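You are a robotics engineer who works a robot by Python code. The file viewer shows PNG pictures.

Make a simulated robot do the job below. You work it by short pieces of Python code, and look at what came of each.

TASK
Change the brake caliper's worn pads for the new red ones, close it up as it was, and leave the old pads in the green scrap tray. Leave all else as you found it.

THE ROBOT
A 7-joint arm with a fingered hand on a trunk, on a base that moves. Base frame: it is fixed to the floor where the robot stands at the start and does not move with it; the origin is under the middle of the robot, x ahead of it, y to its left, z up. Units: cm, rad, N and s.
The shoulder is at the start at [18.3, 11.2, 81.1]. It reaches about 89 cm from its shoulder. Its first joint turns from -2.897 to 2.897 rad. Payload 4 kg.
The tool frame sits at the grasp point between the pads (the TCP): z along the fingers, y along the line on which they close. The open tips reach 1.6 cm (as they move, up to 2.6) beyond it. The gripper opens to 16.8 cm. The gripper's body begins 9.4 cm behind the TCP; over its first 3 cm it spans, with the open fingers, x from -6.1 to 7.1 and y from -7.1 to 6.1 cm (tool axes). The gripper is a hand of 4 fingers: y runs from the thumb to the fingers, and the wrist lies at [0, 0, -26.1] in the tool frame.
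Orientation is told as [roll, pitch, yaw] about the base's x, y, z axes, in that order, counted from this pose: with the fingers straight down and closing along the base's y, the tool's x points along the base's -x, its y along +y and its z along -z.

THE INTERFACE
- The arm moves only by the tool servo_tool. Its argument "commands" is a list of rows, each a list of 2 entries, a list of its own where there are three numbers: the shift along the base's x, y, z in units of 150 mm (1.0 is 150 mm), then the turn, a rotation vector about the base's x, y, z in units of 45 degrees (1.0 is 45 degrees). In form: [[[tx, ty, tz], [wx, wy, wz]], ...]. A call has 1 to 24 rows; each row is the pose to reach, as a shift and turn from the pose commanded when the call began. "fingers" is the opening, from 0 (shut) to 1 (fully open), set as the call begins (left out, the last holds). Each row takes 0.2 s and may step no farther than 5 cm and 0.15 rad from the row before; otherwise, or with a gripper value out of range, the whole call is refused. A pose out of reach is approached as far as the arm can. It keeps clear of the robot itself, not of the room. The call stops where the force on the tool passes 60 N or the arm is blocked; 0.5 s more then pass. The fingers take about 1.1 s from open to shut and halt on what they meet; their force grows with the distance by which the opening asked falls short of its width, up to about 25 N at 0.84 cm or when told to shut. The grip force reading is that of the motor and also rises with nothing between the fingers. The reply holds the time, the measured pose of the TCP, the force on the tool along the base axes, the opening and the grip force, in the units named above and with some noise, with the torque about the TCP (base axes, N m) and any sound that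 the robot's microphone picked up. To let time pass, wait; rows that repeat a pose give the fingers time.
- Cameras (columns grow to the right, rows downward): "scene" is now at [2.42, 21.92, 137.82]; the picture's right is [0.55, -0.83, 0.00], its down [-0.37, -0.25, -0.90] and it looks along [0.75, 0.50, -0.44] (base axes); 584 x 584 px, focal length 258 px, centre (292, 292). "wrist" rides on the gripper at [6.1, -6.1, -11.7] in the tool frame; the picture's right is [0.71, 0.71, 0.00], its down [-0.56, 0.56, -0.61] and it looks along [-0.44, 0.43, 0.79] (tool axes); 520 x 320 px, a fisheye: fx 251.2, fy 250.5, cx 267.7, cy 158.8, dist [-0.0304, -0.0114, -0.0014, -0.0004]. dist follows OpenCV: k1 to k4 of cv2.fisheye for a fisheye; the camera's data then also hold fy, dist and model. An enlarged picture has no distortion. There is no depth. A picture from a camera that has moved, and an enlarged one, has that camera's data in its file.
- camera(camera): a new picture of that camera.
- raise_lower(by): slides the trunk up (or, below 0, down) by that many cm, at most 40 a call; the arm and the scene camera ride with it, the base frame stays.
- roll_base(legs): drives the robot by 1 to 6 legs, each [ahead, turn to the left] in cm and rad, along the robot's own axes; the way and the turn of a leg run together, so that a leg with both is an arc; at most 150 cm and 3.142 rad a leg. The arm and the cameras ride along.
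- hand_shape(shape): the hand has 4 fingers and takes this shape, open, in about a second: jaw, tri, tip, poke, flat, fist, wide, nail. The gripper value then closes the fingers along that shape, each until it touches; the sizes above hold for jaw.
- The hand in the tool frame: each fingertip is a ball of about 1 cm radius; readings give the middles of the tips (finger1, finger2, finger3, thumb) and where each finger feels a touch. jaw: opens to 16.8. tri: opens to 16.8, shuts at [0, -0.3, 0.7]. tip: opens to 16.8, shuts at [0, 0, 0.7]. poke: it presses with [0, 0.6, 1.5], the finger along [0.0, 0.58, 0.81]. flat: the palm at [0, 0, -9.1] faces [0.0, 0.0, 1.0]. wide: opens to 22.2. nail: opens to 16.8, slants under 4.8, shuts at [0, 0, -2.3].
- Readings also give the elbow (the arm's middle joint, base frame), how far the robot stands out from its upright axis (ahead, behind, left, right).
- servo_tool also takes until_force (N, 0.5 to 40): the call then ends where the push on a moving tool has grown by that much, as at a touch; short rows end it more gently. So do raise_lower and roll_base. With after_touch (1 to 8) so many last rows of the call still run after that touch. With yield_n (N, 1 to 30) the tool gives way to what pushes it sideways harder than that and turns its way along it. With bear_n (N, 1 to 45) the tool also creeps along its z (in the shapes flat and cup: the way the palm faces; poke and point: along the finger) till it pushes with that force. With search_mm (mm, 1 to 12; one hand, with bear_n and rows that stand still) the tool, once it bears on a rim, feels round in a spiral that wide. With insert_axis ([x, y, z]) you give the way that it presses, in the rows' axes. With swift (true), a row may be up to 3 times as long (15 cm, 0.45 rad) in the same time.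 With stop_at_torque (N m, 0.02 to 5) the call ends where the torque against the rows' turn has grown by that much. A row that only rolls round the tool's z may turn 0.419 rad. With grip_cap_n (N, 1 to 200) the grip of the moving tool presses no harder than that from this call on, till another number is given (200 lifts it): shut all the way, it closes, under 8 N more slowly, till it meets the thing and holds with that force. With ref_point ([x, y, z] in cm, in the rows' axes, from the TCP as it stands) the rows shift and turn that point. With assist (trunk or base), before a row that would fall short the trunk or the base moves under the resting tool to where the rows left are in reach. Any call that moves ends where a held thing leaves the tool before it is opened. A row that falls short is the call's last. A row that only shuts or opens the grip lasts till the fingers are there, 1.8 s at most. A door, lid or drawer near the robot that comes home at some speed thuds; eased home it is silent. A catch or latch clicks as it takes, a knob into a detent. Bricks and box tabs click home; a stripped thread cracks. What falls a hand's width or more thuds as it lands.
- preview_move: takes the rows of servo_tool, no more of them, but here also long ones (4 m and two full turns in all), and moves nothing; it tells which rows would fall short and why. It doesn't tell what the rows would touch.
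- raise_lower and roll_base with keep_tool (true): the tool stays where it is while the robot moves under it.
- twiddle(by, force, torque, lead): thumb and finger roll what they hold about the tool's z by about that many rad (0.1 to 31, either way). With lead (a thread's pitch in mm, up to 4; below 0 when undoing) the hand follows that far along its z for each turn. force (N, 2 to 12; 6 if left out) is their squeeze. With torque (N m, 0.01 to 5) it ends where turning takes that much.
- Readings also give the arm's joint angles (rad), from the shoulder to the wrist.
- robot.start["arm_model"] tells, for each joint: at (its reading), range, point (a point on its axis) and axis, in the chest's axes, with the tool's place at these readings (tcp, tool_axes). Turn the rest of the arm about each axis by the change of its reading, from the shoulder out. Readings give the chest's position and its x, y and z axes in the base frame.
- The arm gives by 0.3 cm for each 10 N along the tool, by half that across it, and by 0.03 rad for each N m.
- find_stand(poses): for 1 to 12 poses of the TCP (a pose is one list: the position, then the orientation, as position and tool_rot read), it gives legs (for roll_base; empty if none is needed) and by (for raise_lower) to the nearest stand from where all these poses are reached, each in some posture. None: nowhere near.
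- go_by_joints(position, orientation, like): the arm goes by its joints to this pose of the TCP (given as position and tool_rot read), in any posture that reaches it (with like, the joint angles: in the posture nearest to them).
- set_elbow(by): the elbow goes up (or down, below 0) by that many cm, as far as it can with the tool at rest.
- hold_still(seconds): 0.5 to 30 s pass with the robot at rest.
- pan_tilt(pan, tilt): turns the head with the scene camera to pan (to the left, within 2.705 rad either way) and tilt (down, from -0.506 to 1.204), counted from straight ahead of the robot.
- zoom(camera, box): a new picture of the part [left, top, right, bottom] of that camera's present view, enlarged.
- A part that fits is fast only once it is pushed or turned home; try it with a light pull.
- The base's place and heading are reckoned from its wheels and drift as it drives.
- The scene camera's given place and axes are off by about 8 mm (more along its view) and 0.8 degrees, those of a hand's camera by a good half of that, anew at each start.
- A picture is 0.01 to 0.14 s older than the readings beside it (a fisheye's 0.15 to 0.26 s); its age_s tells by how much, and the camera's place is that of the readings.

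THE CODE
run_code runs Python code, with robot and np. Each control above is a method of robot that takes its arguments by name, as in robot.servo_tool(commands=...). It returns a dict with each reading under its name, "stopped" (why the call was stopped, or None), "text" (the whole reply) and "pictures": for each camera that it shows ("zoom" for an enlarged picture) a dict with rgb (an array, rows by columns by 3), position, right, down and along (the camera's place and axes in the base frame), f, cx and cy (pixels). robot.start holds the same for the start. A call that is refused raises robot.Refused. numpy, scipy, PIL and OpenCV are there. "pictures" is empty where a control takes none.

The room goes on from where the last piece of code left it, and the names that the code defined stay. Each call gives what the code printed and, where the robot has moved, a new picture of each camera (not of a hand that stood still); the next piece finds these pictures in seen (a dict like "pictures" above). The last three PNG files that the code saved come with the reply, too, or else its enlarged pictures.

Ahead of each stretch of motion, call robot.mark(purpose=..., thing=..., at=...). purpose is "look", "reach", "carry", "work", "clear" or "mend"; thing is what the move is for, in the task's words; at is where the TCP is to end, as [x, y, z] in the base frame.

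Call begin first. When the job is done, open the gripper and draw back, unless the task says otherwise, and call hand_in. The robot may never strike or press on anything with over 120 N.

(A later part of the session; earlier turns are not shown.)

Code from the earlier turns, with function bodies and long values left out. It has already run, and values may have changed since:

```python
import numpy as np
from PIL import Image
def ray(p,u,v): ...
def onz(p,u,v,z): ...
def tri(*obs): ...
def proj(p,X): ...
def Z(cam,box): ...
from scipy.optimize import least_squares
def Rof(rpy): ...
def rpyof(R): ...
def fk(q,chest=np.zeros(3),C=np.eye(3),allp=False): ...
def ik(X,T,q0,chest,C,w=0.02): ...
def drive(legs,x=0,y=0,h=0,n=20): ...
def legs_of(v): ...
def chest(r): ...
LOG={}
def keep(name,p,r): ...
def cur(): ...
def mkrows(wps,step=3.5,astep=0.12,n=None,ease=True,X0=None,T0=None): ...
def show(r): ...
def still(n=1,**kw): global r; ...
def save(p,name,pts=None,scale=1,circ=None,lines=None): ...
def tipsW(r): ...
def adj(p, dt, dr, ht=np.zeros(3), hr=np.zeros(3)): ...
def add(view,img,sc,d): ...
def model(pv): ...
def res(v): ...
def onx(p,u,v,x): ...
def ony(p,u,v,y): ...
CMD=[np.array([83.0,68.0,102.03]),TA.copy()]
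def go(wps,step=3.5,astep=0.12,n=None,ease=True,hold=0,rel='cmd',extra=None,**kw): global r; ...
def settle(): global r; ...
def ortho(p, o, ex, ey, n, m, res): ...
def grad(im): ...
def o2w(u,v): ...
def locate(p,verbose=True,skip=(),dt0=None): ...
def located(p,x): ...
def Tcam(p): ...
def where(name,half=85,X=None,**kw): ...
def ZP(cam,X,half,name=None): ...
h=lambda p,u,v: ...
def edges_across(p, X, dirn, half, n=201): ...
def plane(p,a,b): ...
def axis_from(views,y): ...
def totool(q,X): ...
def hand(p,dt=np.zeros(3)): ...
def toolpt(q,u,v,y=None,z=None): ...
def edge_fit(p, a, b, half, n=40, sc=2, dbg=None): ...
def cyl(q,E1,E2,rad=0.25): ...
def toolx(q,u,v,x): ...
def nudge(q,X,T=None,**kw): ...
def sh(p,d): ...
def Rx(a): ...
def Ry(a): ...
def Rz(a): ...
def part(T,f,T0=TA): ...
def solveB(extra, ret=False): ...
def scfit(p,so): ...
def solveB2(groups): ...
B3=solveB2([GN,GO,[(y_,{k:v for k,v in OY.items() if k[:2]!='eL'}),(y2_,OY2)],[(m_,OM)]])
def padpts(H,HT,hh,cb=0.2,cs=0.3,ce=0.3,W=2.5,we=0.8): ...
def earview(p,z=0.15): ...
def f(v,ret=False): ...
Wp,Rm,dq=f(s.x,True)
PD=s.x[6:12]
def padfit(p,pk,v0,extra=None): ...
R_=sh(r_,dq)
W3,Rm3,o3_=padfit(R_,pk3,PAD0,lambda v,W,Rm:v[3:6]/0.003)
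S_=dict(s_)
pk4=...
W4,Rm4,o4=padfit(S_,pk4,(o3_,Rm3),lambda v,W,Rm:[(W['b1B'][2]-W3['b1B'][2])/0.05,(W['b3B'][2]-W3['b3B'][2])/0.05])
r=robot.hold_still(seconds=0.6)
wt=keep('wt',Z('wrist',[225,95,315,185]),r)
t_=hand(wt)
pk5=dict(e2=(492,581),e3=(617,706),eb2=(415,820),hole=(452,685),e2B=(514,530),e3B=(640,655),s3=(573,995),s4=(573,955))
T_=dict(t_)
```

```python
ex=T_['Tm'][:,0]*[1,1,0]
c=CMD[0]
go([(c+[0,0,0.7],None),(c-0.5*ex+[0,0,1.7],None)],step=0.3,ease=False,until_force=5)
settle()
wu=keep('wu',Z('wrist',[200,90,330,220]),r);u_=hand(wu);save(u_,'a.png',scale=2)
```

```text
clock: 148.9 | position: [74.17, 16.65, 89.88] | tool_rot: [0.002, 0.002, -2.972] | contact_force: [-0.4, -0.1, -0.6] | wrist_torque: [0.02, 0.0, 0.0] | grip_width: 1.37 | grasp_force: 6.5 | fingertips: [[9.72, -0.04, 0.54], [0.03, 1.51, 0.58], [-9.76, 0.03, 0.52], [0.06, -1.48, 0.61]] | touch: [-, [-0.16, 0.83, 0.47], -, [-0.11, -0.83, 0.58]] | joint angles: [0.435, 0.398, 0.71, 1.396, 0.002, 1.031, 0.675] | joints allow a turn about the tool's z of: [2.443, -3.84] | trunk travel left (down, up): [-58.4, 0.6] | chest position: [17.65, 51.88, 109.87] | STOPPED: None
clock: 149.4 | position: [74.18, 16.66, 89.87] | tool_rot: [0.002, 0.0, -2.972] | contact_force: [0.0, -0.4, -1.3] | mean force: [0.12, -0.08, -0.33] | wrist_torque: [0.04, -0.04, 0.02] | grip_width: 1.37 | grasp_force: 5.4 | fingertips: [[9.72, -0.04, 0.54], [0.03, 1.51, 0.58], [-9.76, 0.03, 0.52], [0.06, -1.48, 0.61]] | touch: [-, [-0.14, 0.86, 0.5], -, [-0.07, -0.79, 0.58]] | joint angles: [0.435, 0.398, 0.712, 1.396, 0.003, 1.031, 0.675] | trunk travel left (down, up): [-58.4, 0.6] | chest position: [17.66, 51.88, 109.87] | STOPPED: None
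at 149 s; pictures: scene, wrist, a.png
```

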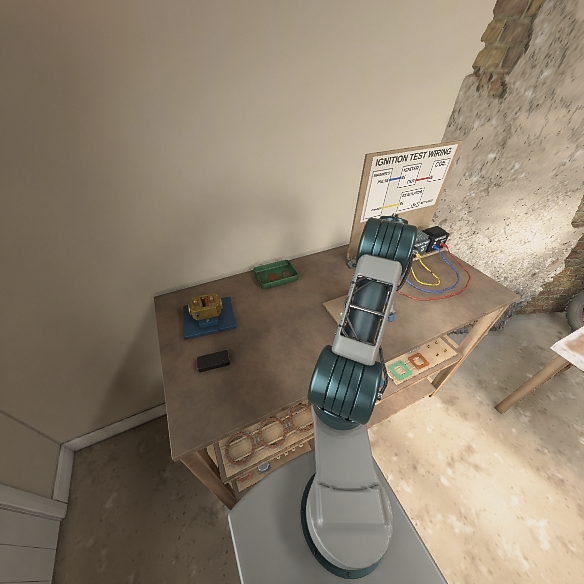

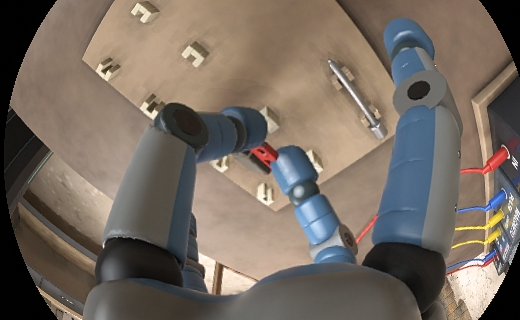

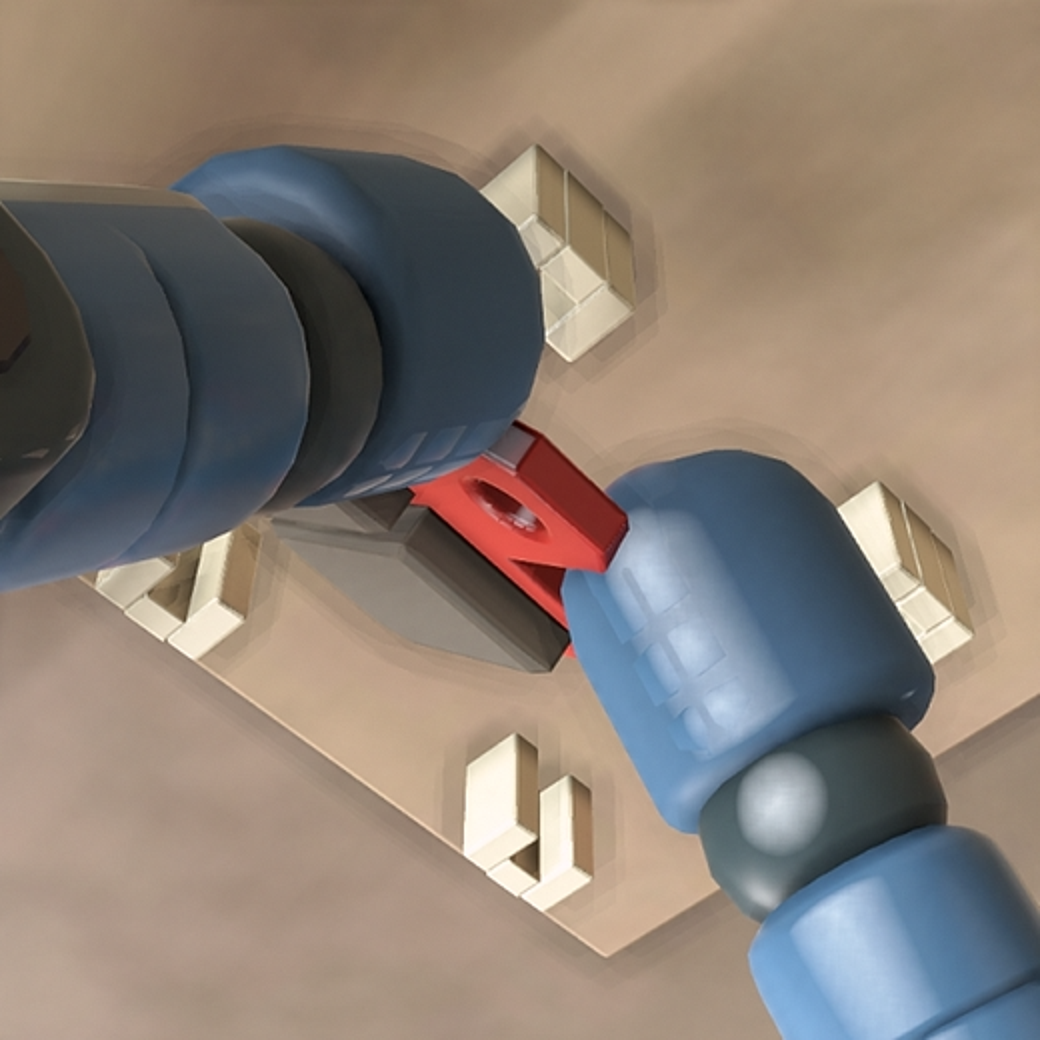

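```python
c=CMD[0]
go([(c-0.7*ex+[0,0,0.9],None),(c-1.2*ex+[0,0,1.7],None)],step=0.3,ease=False,until_force=5)
r=robot.hold_still(seconds=0.8);show(r)
wv=keep('wv',Z('wrist',[205,85,325,205]),r);v_=hand(wv);save(v_,'a.png',scale=2)
r=robot.hold_still(seconds=1.0);show(r)
wv2=keep('wv2',Z('wrist',[205,85,325,205]),r);save(wv2,'b.png',scale=2)
```

```text
clock: 150.9 | position: [73.41, 16.84, 90.96] | tool_rot: [0.002, 0.0, -2.972] | contact_force: [-0.3, 0.7, 0.4] | wrist_torque: [-0.04, 0.01, 0.02] | grip_width: 0.24 | grasp_force: 0.0 | fingertips: [[12.17, 0.0, -1.11], [-0.06, 0.93, 0.71], [-12.16, 0.01, -1.16], [0.0, -1.04, 0.58]] | joint angles: [0.433, 0.41, 0.668, 1.429, 0.003, 1.042, 0.665] | joints allow a turn about the tool's z of: [2.443, -3.84] | trunk travel left (down, up): [-58.3, 0.7] | chest position: [17.67, 51.91, 109.89] | stopped in row 6: the held thing left the tool; the commanded pose is now the measured one | STOPPED: stopped in row 6: the held thing left the tool; the commanded pose is now the measured one
clock: 151.8 | position: [73.41, 16.74, 90.86] | tool_rot: [0.002, 0.0, -2.972] | contact_force: [-0.2, -0.4, -0.3] | mean force: [-0.04, 0.08, 0.17] | wrist_torque: [0.0, 0.03, -0.01] | grip_width: 0.0 | grasp_force: 6.3 | fingertips: [[11.47, -0.1, -0.61], [-0.01, 0.65, 0.59], [-11.51, 0.06, -0.55], [0.0, -0.66, 0.64]] | joint angles: [0.435, 0.41, 0.67, 1.428, 0.003, 1.042, 0.665] | trunk travel left (down, up): [-58.3, 0.7] | chest position: [17.66, 51.88, 109.88] | STOPPED: None
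clock: 152.8 | position: [73.41, 16.75, 90.86] | tool_rot: [0.002, 0.0, -2.972] | contact_force: [0.7, -0.2, -0.8] | mean force: [0.18, 0.17, 0.02] | wrist_torque: [-0.01, 0.01, 0.02] | grip_width: 0.0 | grasp_force: 6.2 | fingertips: [[9.85, -0.05, 0.53], [-0.01, 0.65, 0.59], [-9.78, -0.03, 0.5], [0.0, -0.66, 0.64]] | joint angles: [0.435, 0.41, 0.67, 1.428, 0.003, 1.042, 0.665] | trunk travel left (down, up): [-58.3, 0.7] | chest position: [17.66, 51.88, 109.88] | STOPPED: None
at 153 s; pictures: scene, wrist, a.png, b.png
```

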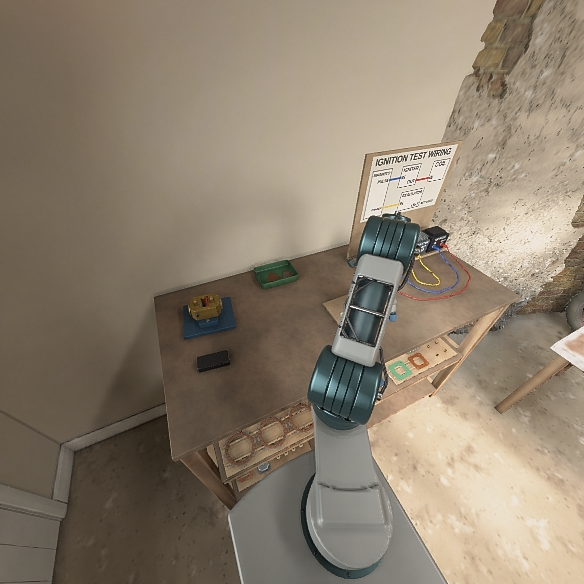

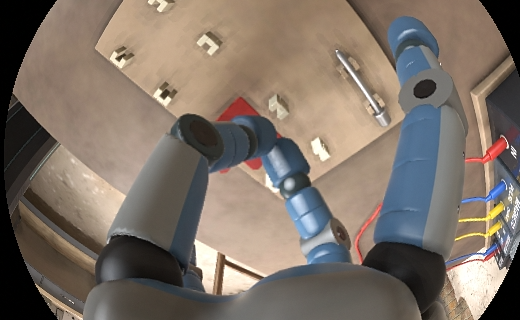

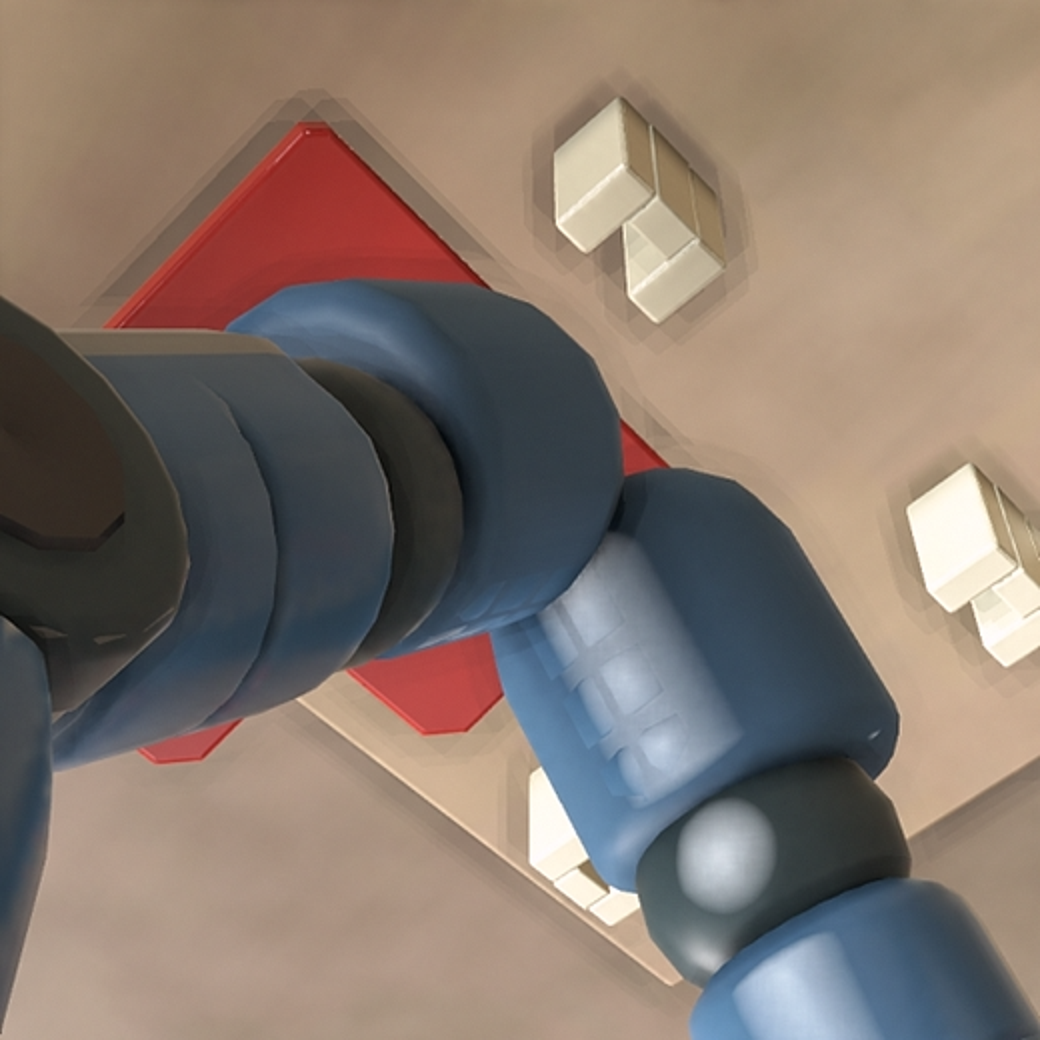

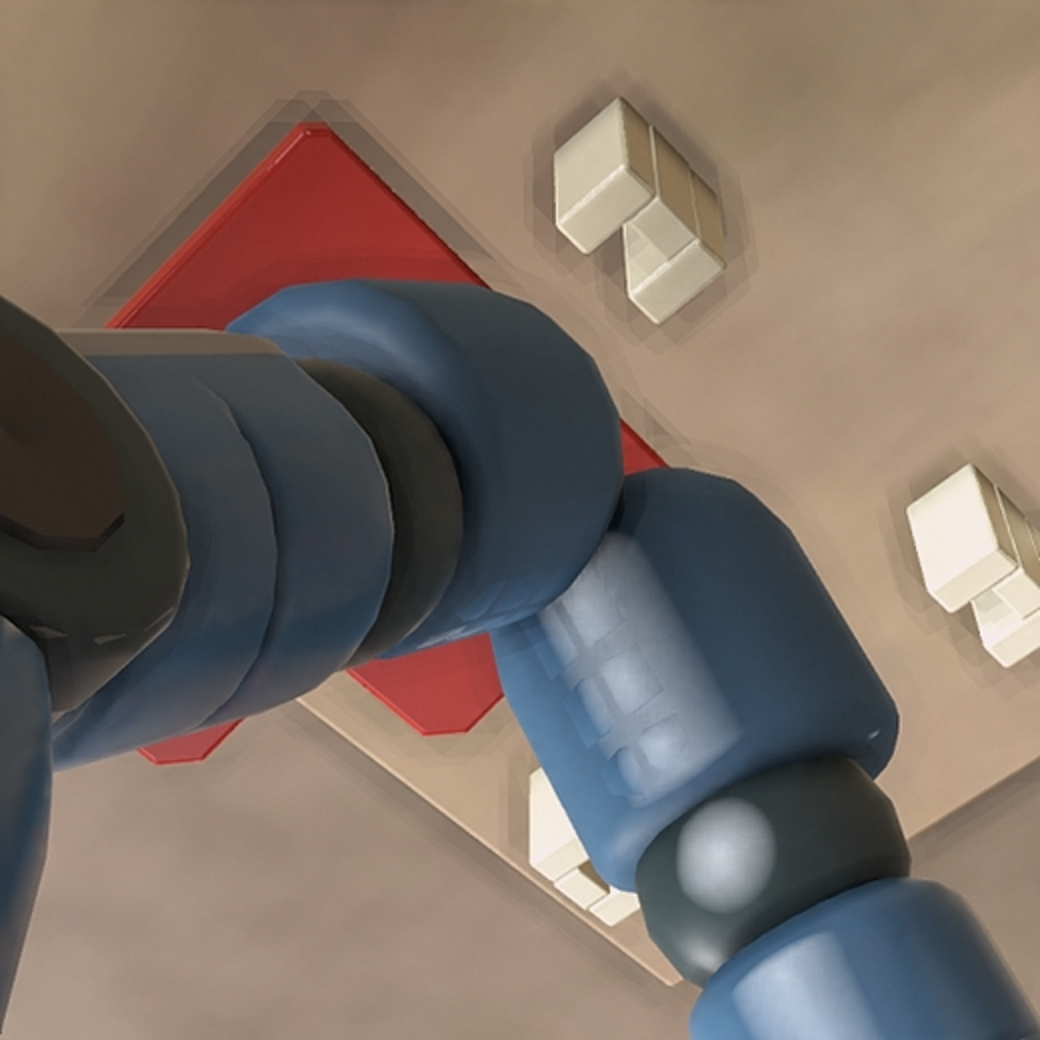

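```python
V_=hand(wv2)
cv=[(V_,'stLb2',(625,165)),(V_,'stLb3',(724,265)),(V_,'stLb',(555,152)),(V_,'stRb',(908,508)),(V_,'stRb2',(970,464)),(V_,'bFR',(674,985))]
s=least_squares(lambda d:np.r_[np.concatenate([proj(sh(V_,d),B3[k])[0]-np.array(uv)/2 for p,k,uv in cv]),d/0.15],np.zeros(3),loss='soft_l1');print(s.x,np.abs(s.fun).mean())
dv=s.x;V_=sh(V_,dv);V_['Xm']=V_['Xm']+dv
# pad frame: a, h, depth (from the lining-side face); back face is depth 0.4
th=np.radians(35);hv=np.array([-np.cos(th),0,np.sin(th)]);nv=np.array([np.sin(th),0,np.cos(th)]);Rm6=Rz(0.15)@np.stack([np.cross(hv,nv),hv,nv],1);print(Rm6)
pk6=dict(b1B=(326,124),b2B=(305,124),s3B=(468,732),s4B=(428,735),e4B=(204,760),e3B=(154,763))
W6,Rm6,o6=padfit(V_,pk6,(np.array([72.3,17,86.4]),Rm6),lambda v,W,Rm:[(W['b1'][2]-86.2)/0.3,(W['b3'][2]-W['b1'][2])/0.1])
print(Rm6,o6,'incline',np.degrees(np.arcsin(Rm6[2,1])),'yaw',np.arctan2(-Rm6[1,1],-Rm6[0,1]))
for k in ('b1','b3','hole','holeB','e2','e3','s1','s3'): print(k,W6[k])
save(V_,'a.png',scale=1,pts=list(W6.values()))
```

```text
[ 0.073  0.006 -0.11 ] 1.5725832833479167
[[-0.149 -0.81   0.567]
 [ 0.989 -0.122  0.086]
 [ 0.     0.574  0.819]]
padfit [ 0.75  -0.258 -0.02   0.018 -0.273 -0.034] 0.6284247328937279
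[[-0.114 -0.938  0.327]
 [ 0.993 -0.101  0.055]
 [-0.018  0.331  0.943]] [73.05  16.742 86.38 ] incline 19.33064191637099 yaw 0.10742189604971439
b1 [72.784 19.069 86.338]
b3 [73.316 14.415 86.422]
hole [68.955 16.3   87.825]
holeB [69.085 16.322 88.202]
e2 [68.14  16.72  88.083]
e3 [68.254 15.717 88.101]
s1 [69.884 18.914 87.352]
s3 [70.451 13.948 87.442]
at 153 s; pictures: a.png
```

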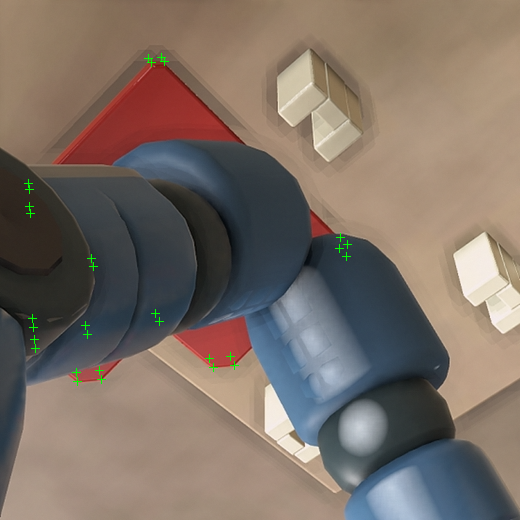

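```python
gp=o6+Rm6@[0,PD[1]-0.47,0.2];print(gp,V_['Xm'],CMD[0])
TR2=Rof([0,0,0.13-np.pi])
robot.mark(purpose='mend',thing="new red pad (left)",at=[68.7,16.1,88.5])
nudge(V_,[gp[0],gp[1],90.7],TR2,step=1.5,fingers=0.2)
settle()
ww=keep('ww',Z('wrist',[215,80,325,190]),r);w_=hand(ww);print(w_['Xm'])
save(sh(w_,dv),'a.png',scale=2,pts=list(W6.values())+[B3[k] for k in B3 if k[:2] in ('st','bF')])
```

```text
[68.703 16.277 88.125] [73.424 16.616 91.002] [73.41 16.84 90.96]
clock: 154.1 | position: [68.48, 16.55, 90.56] | tool_rot: [-0.001, -0.004, -3.007] | contact_force: [-0.4, -0.6, 0.7] | wrist_torque: [0.03, 0.0, 0.0] | grip_width: 3.3 | grasp_force: 0.1 | fingertips: [[12.26, -0.02, -1.19], [-0.1, 2.71, 0.71], [-12.31, -0.05, -1.35], [-0.06, -2.61, 0.74]] | joint angles: [0.431, 0.49, 0.562, 1.621, 0.005, 0.96, 0.621] | joints allow a turn about the tool's z of: [2.443, -3.84] | trunk travel left (down, up): [-58.3, 0.7] | chest position: [17.65, 51.88, 109.88] | STOPPED: None
clock: 154.6 | position: [68.53, 16.54, 90.57] | tool_rot: [-0.001, -0.006, -3.007] | contact_force: [-0.6, -0.3, 0.1] | mean force: [0.01, -0.3, -0.13] | wrist_torque: [0.01, 0.03, -0.03] | grip_width: 3.3 | grasp_force: 0.1 | fingertips: [[12.26, -0.02, -1.19], [-0.1, 2.71, 0.71], [-12.31, -0.05, -1.35], [-0.06, -2.61, 0.74]] | joint angles: [0.431, 0.489, 0.564, 1.62, 0.007, 0.962, 0.621] | trunk travel left (down, up): [-58.3, 0.7] | chest position: [17.66, 51.88, 109.88] | STOPPED: None
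[68.667 16.574 90.815]
at 155 s; pictures: scene, wrist, a.png
```

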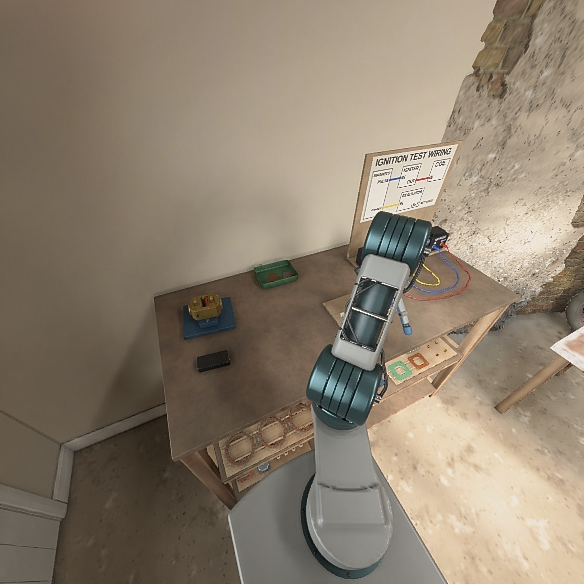

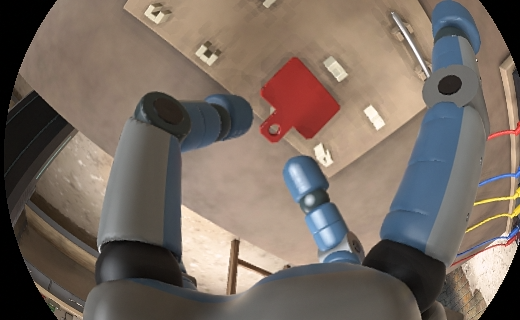

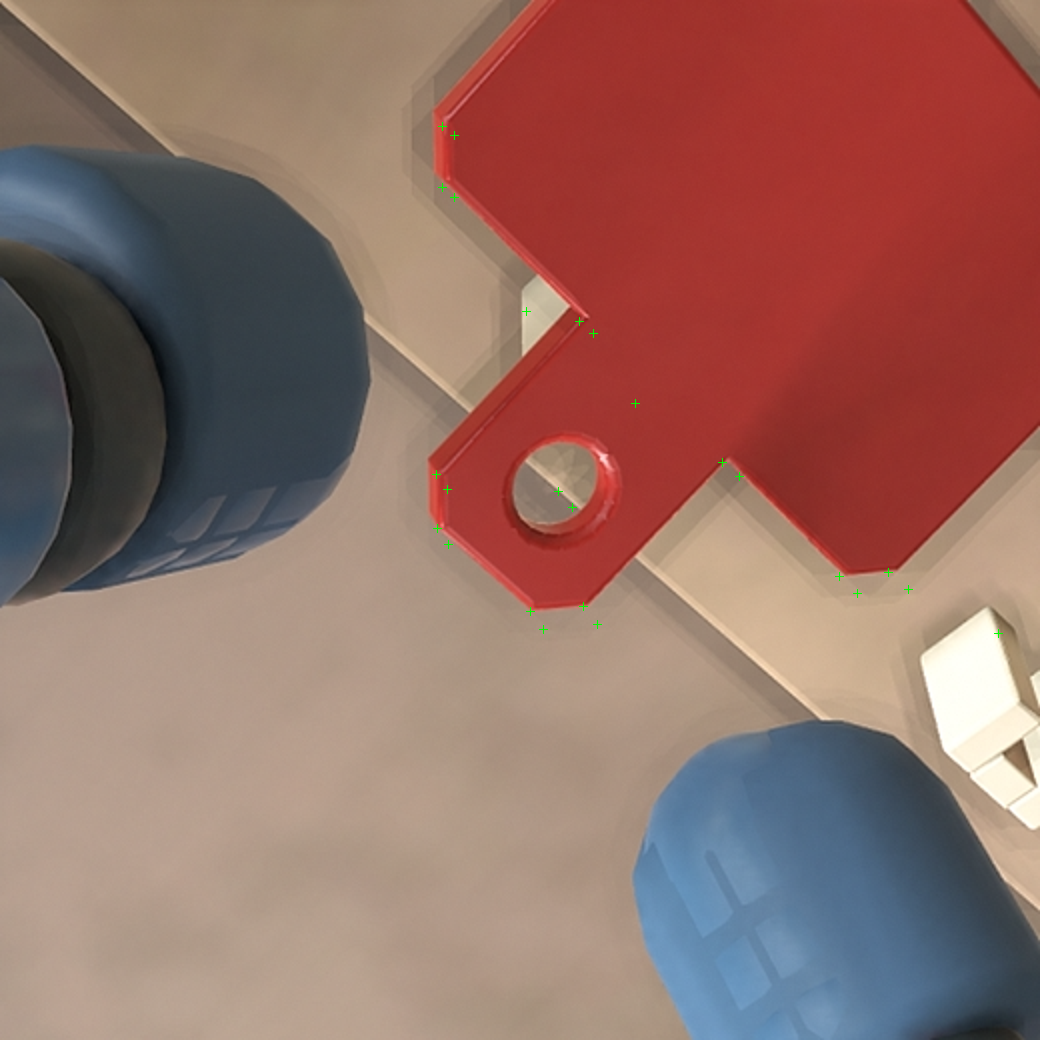

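```python
import inspect
p1=keep('w1',Z('wrist',[215,60,375,220]),r);q1=hand(p1)
print(q1['Xm'],p1['rgb'].shape)
save(q1,'a.png',scale=2)
ps=ZP('scene',np.array([71,16.5,87.5]),30,'s1');save(ps,'b.png',scale=2)
save(robot.camera(camera='wrist')['pictures']['wrist'],'c.png',scale=2)
```

```text
[68.667 16.574 90.815] (520, 520, 3)
at 155 s; pictures: a.png, b.png, c.png
```

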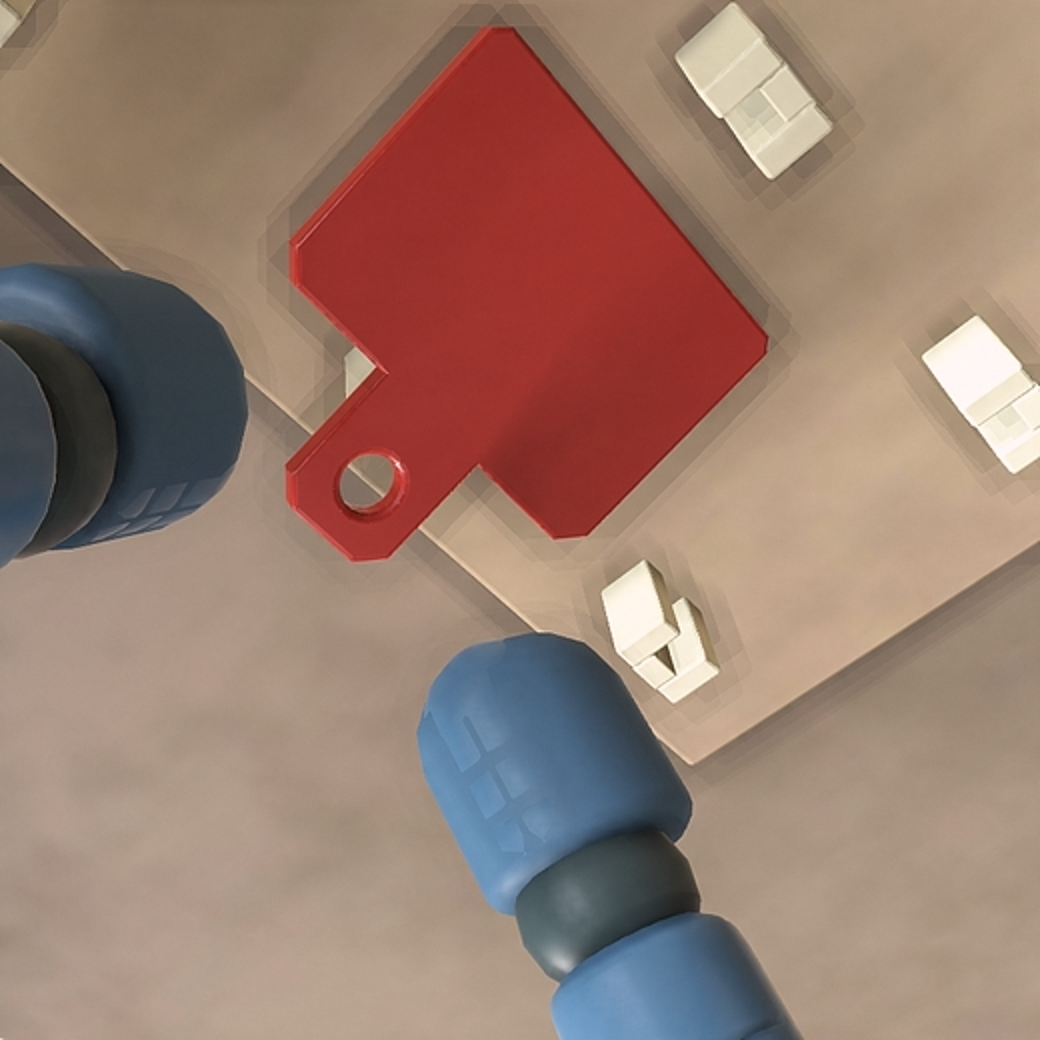

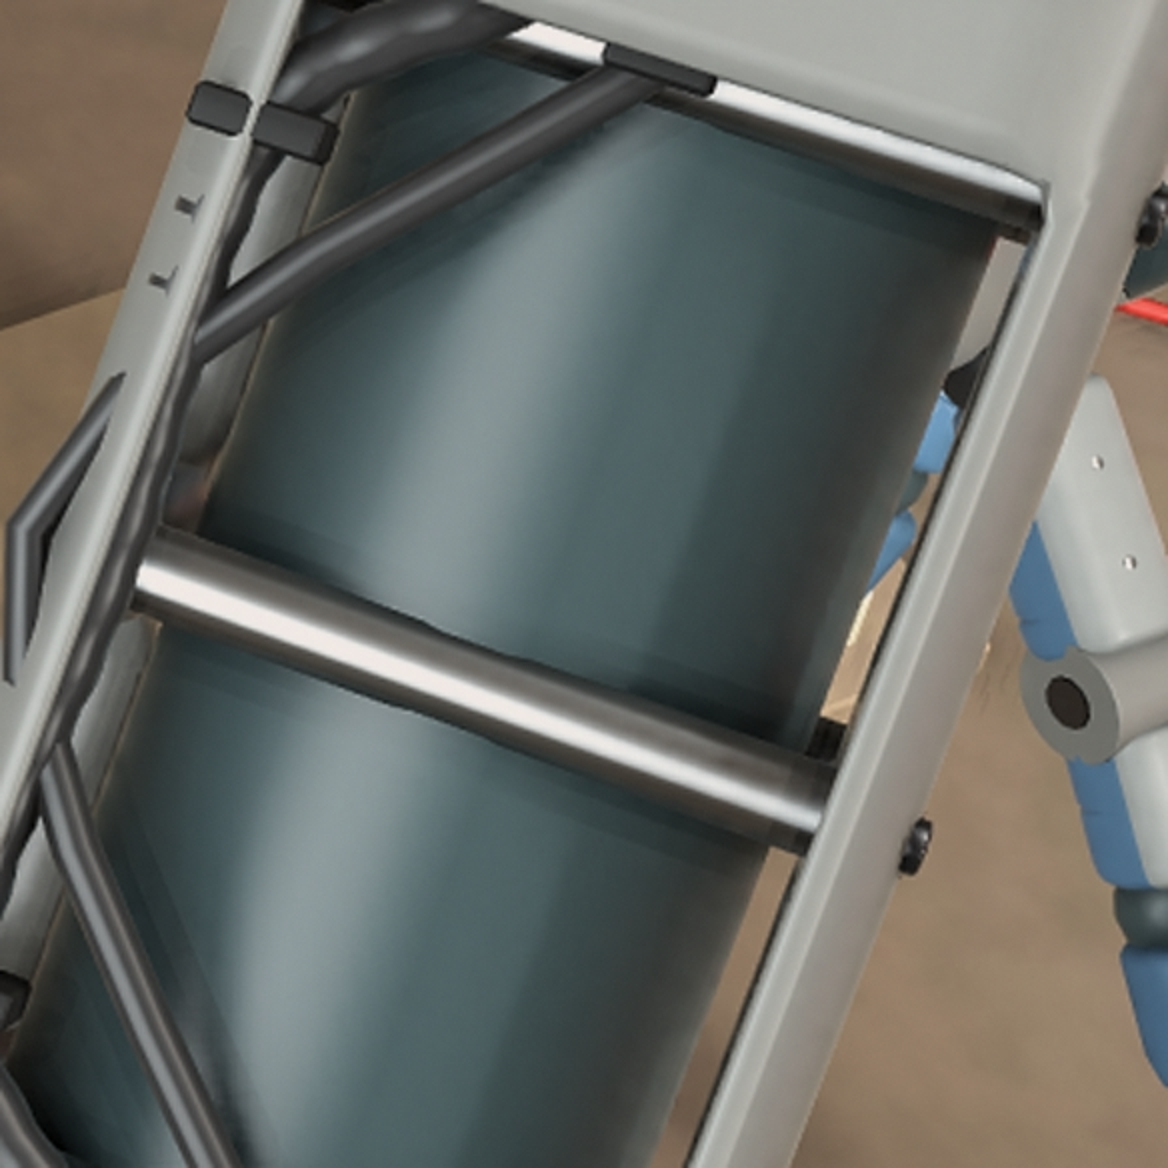

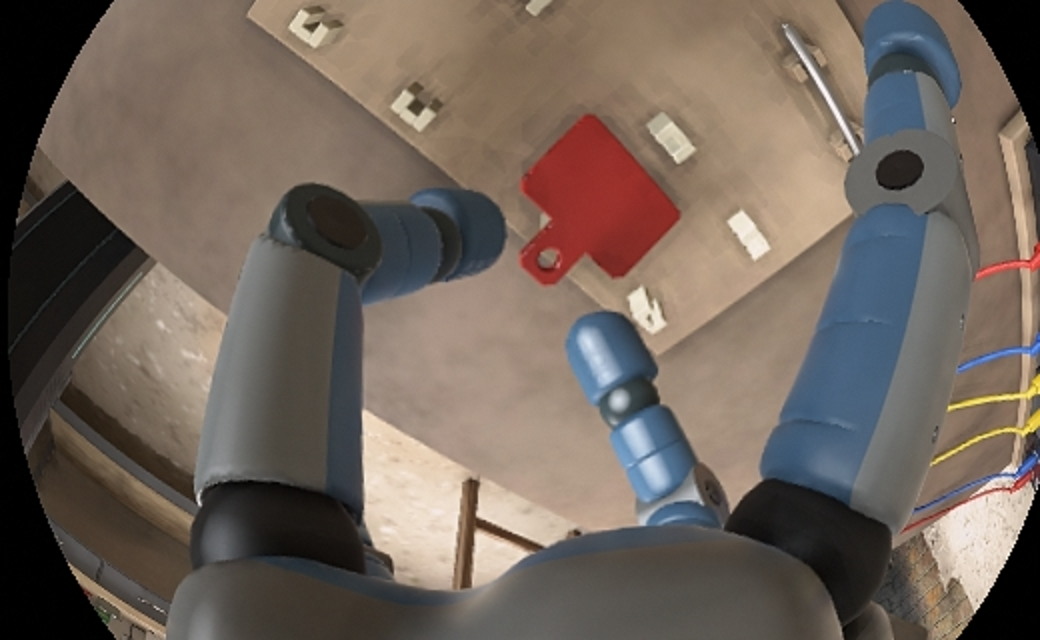

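```python
pk=dict(e1B=(291,470),e2B=(292,503),e3B=(353,559),e4B=(385,557),holeB=(371,484),eb1B=(387,374),eb2B=(480,463),s1B=(297,246),s2B=(298,283),s4B=(557,537),s3B=(588,535),b1B=(513,28),b2B=(492,31),b3B=(766,335),b4B=(766,351))
W7,Rm7,o7=padfit(q1,pk,(o6,Rm6))
print(o7,Rm7.round(3), np.degrees(np.arcsin(Rm7[2,1])))
gp7=o7+Rm7@np.array([0,PD[1]-0.47,0.2]);print('gp',gp7,'tool',totool(q1,gp7))
print('old',o6,Rm6.round(3),dv)
save(q1,'a.png',pts=[W7[k] for k in W7 if k.endswith('B')],scale=2)
print(list(LOG.keys()))
pw=hand(robot.camera(camera='wrist')['pictures']['wrist'])
def toolx(q,u,v,x):
    o,d=ray(q,u/2,v/2);ot=totool(q,o);dt=d@q['Tm'];return ot+dt*((x-ot[0])/dt[0])
print('thumb knuckle',toolx(pw,337,222,1.2),'thumb distal joint',toolx(pw,440,240,0),'f2 distal joint',toolx(pw,625,402,0),'f2 knuckle',toolx(pw,712,495,1.2))
```

```text
padfit [-0.037  0.134  0.037  0.022 -0.02  -0.001] 0.6283319060861061
[73.013 16.876 86.417] [[-0.112 -0.945  0.308]
 [ 0.994 -0.107  0.034]
 [ 0.001  0.31   0.951]] 18.06108164584156
gp [68.632 16.38  88.065] tool [-0.053  0.19   2.75 ]
old [73.05  16.742 86.38 ] [[-0.114 -0.938  0.327]
 [ 0.993 -0.101  0.055]
 [-0.018  0.331  0.943]] [ 0.073  0.006 -0.11 ]
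['wA0', 'wA', 'wA2', 'sA', 'wB', 'wB0', 'wBt', 'sB', 'wC', 'wC2', 'sC', 'wD', 'sD', 'sE', 'wE', 'wE2', 'wF', 'sF', 'wF1', 'wF2', 'wF3', 'wG', 'sG', 'wG2', 'wGL', 'wH', 'wHL', 'wH2', 'sH', 'wI', 'wIL', 'wI2', 'wJ', 'wJL', 'wJ2', 'sJ', 'wK', 'wKL', 'wK2', 'wK3', 'wL', 'wLL', 'wL2', 'wL3', 'wM', 'wML', 'wM3', 'wN', 'sN', 'wN1', 'wN2', 'wN3', 'sP', 'wO3', 'wO2', 'wP3', 'wQ3', 'wQ4', 'wQ5', 'wR3', 'wS', 'wSL', 'wS2', 'wS4', 'wT', 'wTL', 'wT2', 'wU', 'wUL', 'wU2', 'wV', 'wW', 'wX', 'wY', 'sY', 'wY2', 'wZ', 'wa', 'wb', 'wc', 'wcL', 'wc2', 'sc', 'wd', 'wdL', 'wd2', 'sd', 'we', 'weL', 'we2', 'wz', 'se', 'wz2', 'wf', 'wfL', 'wf2', 'wg', 'wgL', 'wg2', 'wh2', 'wi', 'wj', 'wk', 'wl', 'wm', 'sm', 'wn', 'wo', 'wp', 'wp2', 'wq', 'wq2', 'wr', 'ws', 'ws2', 'wt', 'wu', 'wv', 'wv2', 'ww', 'w1', 's1']
thumb knuckle [ 1.2   -6.061 -4.403] thumb distal joint [ 0.    -3.602 -0.444] f2 distal joint [ 0.     3.738 -1.211] f2 knuckle [ 1.2    5.697 -4.463]
at 155 s; pictures: a.png
```

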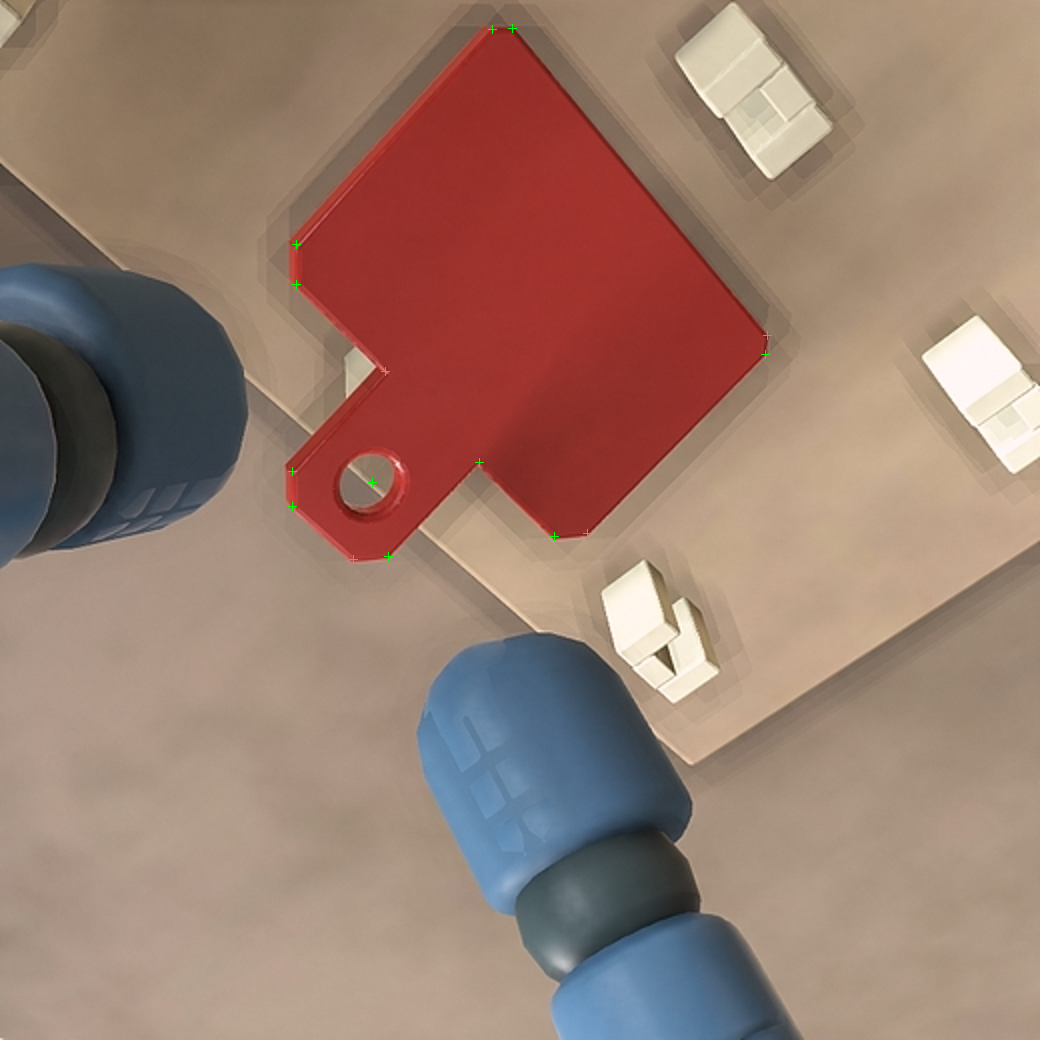

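```python
ks=['wp2','wq','wq2','wr','ws','ws2','wt','wu','wv']
im=Image.new('RGB',(1560,1560))
for i,k in enumerate(ks):
    im.paste(Image.fromarray(LOG[k]['rgb']).resize((520,520)),((i%3)*520,(i//3)*520));print(k,LOG[k]['tcp'],rpyof(LOG[k]['T']).round(2),LOG[k]['tips'][[1,3]].round(2).tolist())
im.save('a.png')
```

```text
wp2 [72.39 16.27 93.42] [ 0.    0.01 -1.41] [[-0.06, 0.57, 0.6], [-0.03, -0.78, 0.67]]
wq [74.74 16.92 91.31] [ 0.    0.   -2.97] [[0.04, 2.6, 0.66], [-0.04, -2.56, 0.7]]
wq2 [74.74 16.92 91.31] [ 0.    0.   -2.97] [[0.04, 2.6, 0.66], [-0.04, -2.56, 0.7]]
wr [75.03 16.91 88.37] [ 0.    0.   -2.97] [[0.04, 2.6, 0.66], [-0.04, -2.56, 0.7]]
ws [74.87 16.86 88.42] [ 0.    0.   -2.97] [[0.06, 1.07, 0.61], [-0.02, -2.11, 0.51]]
ws2 [74.87 16.86 88.42] [ 0.    0.   -2.97] [[0.06, 1.07, 0.61], [-0.02, -2.11, 0.51]]
wt [74.66 16.97 88.15] [ 0.    0.   -2.97] [[0.03, 1.51, 0.58], [0.06, -1.48, 0.61]]
wu [74.18 16.66 89.87] [ 0.    0.   -2.97] [[0.03, 1.51, 0.58], [0.06, -1.48, 0.61]]
wv [73.41 16.74 90.86] [ 0.    0.   -2.97] [[-0.01, 0.65, 0.59], [0.0, -0.66, 0.64]]
at 155 s; pictures: a.png
```

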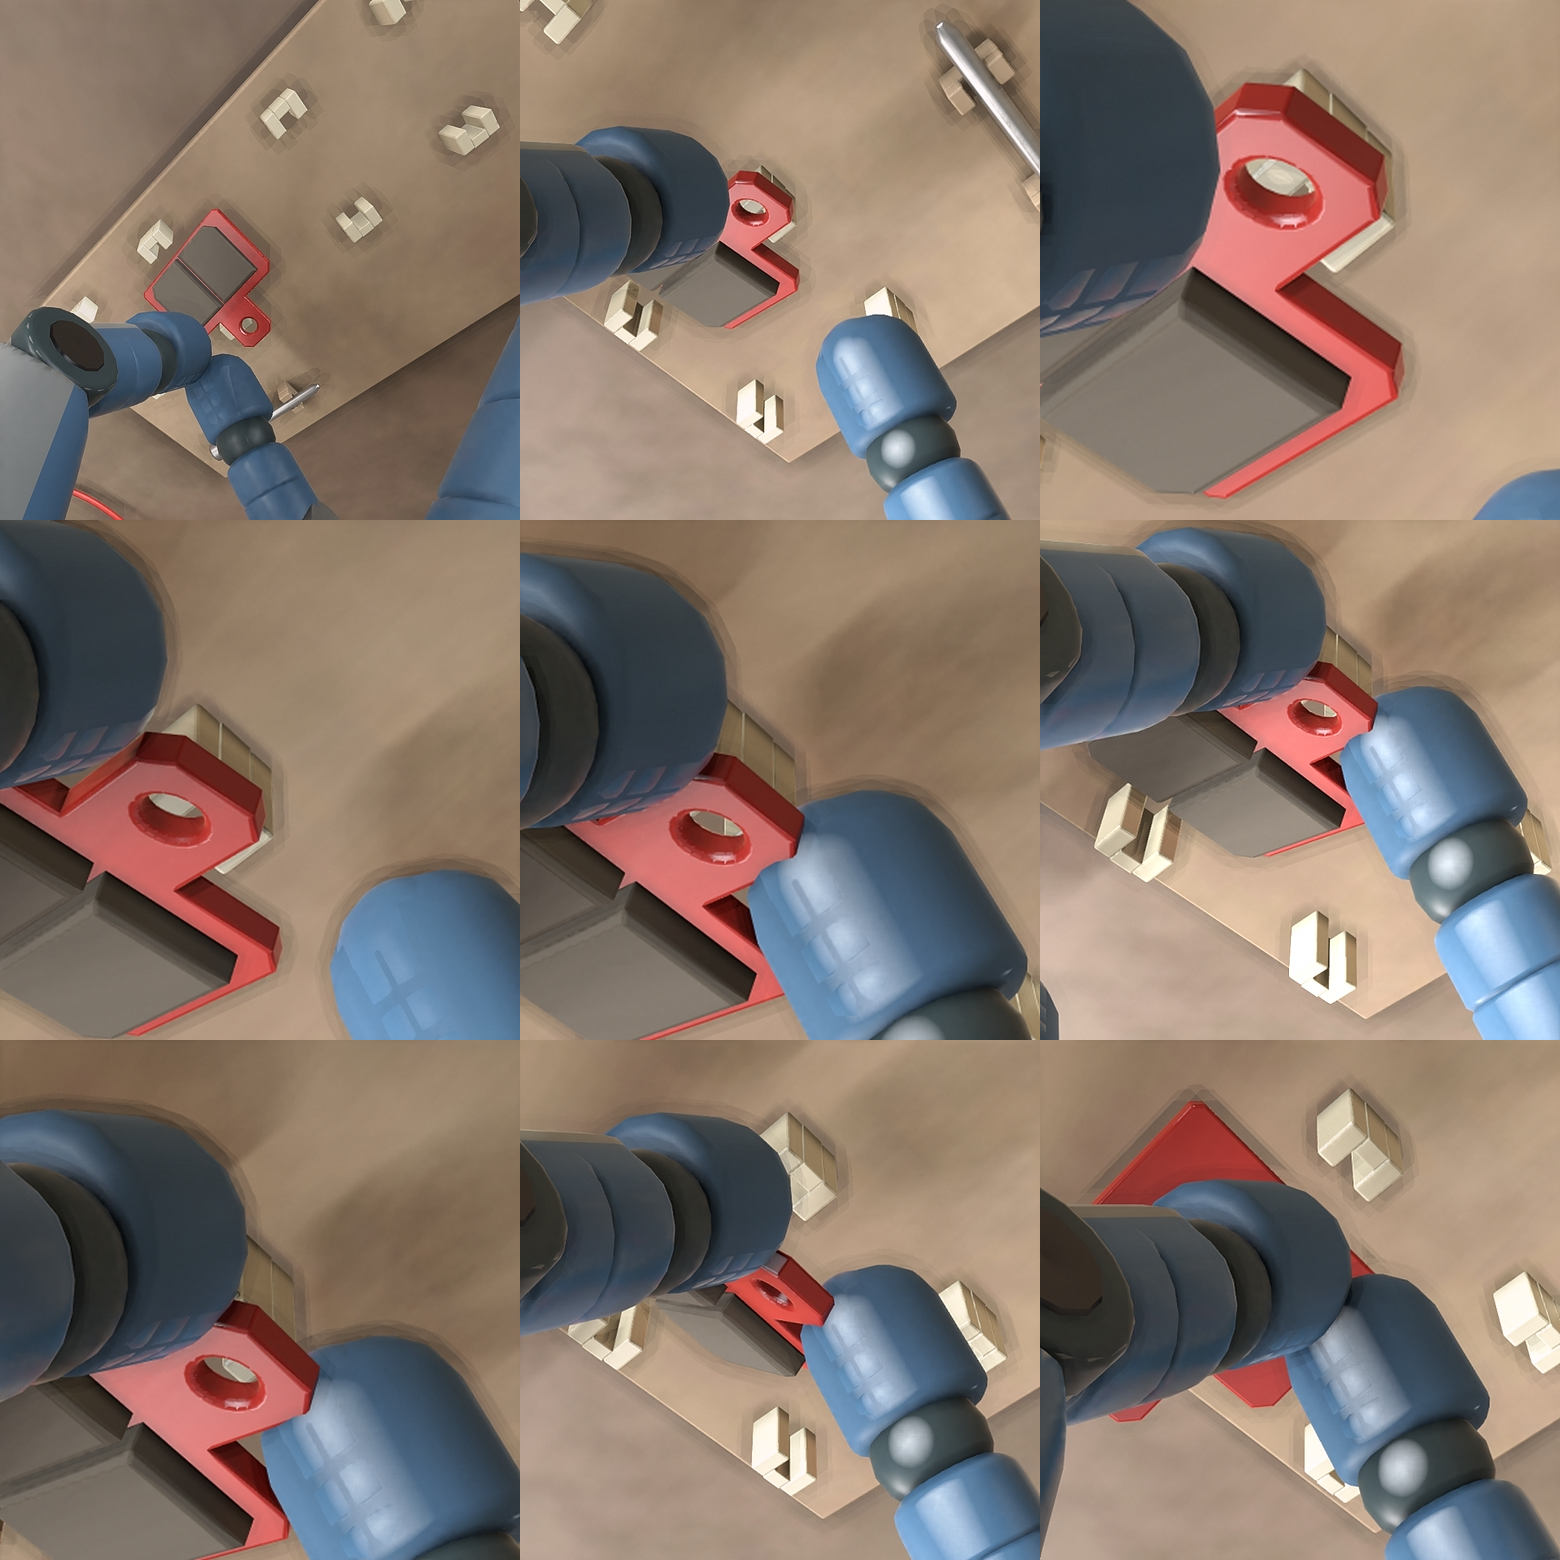

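```python
gp7=o7+Rm7@np.array([0,PD[1]-0.52,0.2]);gt=totool(q1,gp7)
d=q1['Tm']@(gt-np.array([-0.02,0.03,0.62]));print(gt,d,CMD[0],rpyof(CMD[1]),rpyof(q1['Tm']))
robot.mark(purpose="mend",thing="new red pad (left)",at=(CMD[0]+d).round(2).tolist())
go([(CMD[0]+d,None)],step=1.0,until_force=4)
settle()
p2=keep('w2',Z('wrist',[255,75,375,195]),r);q2=hand(p2);print(q2['Xm'],totool(q2,gp7))
save(q2,'a.png',pts=[W7[k] for k in W7 if k.endswith('B')],scale=2)
```

```text
[-0.006  0.191  2.765] [ 0.03  -0.156 -2.145] [68.69  16.501 90.658] [-0.001 -0.003 -3.013] [-0.001 -0.003 -3.008]
clock: 155.9 | position: [68.72, 16.32, 88.5] | tool_rot: [-0.001, -0.006, -3.007] | contact_force: [0.4, 0.6, -0.2] | wrist_torque: [0.03, 0.01, 0.0] | grip_width: 3.3 | grasp_force: 0.0 | fingertips: [[12.26, -0.02, -1.19], [-0.1, 2.71, 0.71], [-12.31, -0.05, -1.35], [-0.06, -2.61, 0.74]] | joint angles: [0.433, 0.489, 0.609, 1.625, 0.005, 0.911, 0.621] | joints allow a turn about the tool's z of: [2.443, -3.84] | trunk travel left (down, up): [-58.3, 0.7] | chest position: [17.66, 51.88, 109.88] | STOPPED: None
clock: 156.4 | position: [68.73, 16.32, 88.49] | tool_rot: [-0.001, -0.006, -3.007] | contact_force: [0.1, -0.5, -0.5] | mean force: [-0.1, 0.37, 0.42] | wrist_torque: [0.0, 0.05, 0.01] | grip_width: 3.3 | grasp_force: 0.1 | fingertips: [[12.26, -0.02, -1.19], [-0.1, 2.71, 0.71], [-12.31, -0.05, -1.35], [-0.06, -2.61, 0.74]] | joint angles: [0.433, 0.489, 0.609, 1.623, 0.007, 0.911, 0.621] | trunk travel left (down, up): [-58.3, 0.7] | chest position: [17.65, 51.88, 109.88] | STOPPED: None
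[68.779 16.27  88.853] [-0.08  -0.128  0.804]
at 156 s; pictures: scene, wrist, a.png
```

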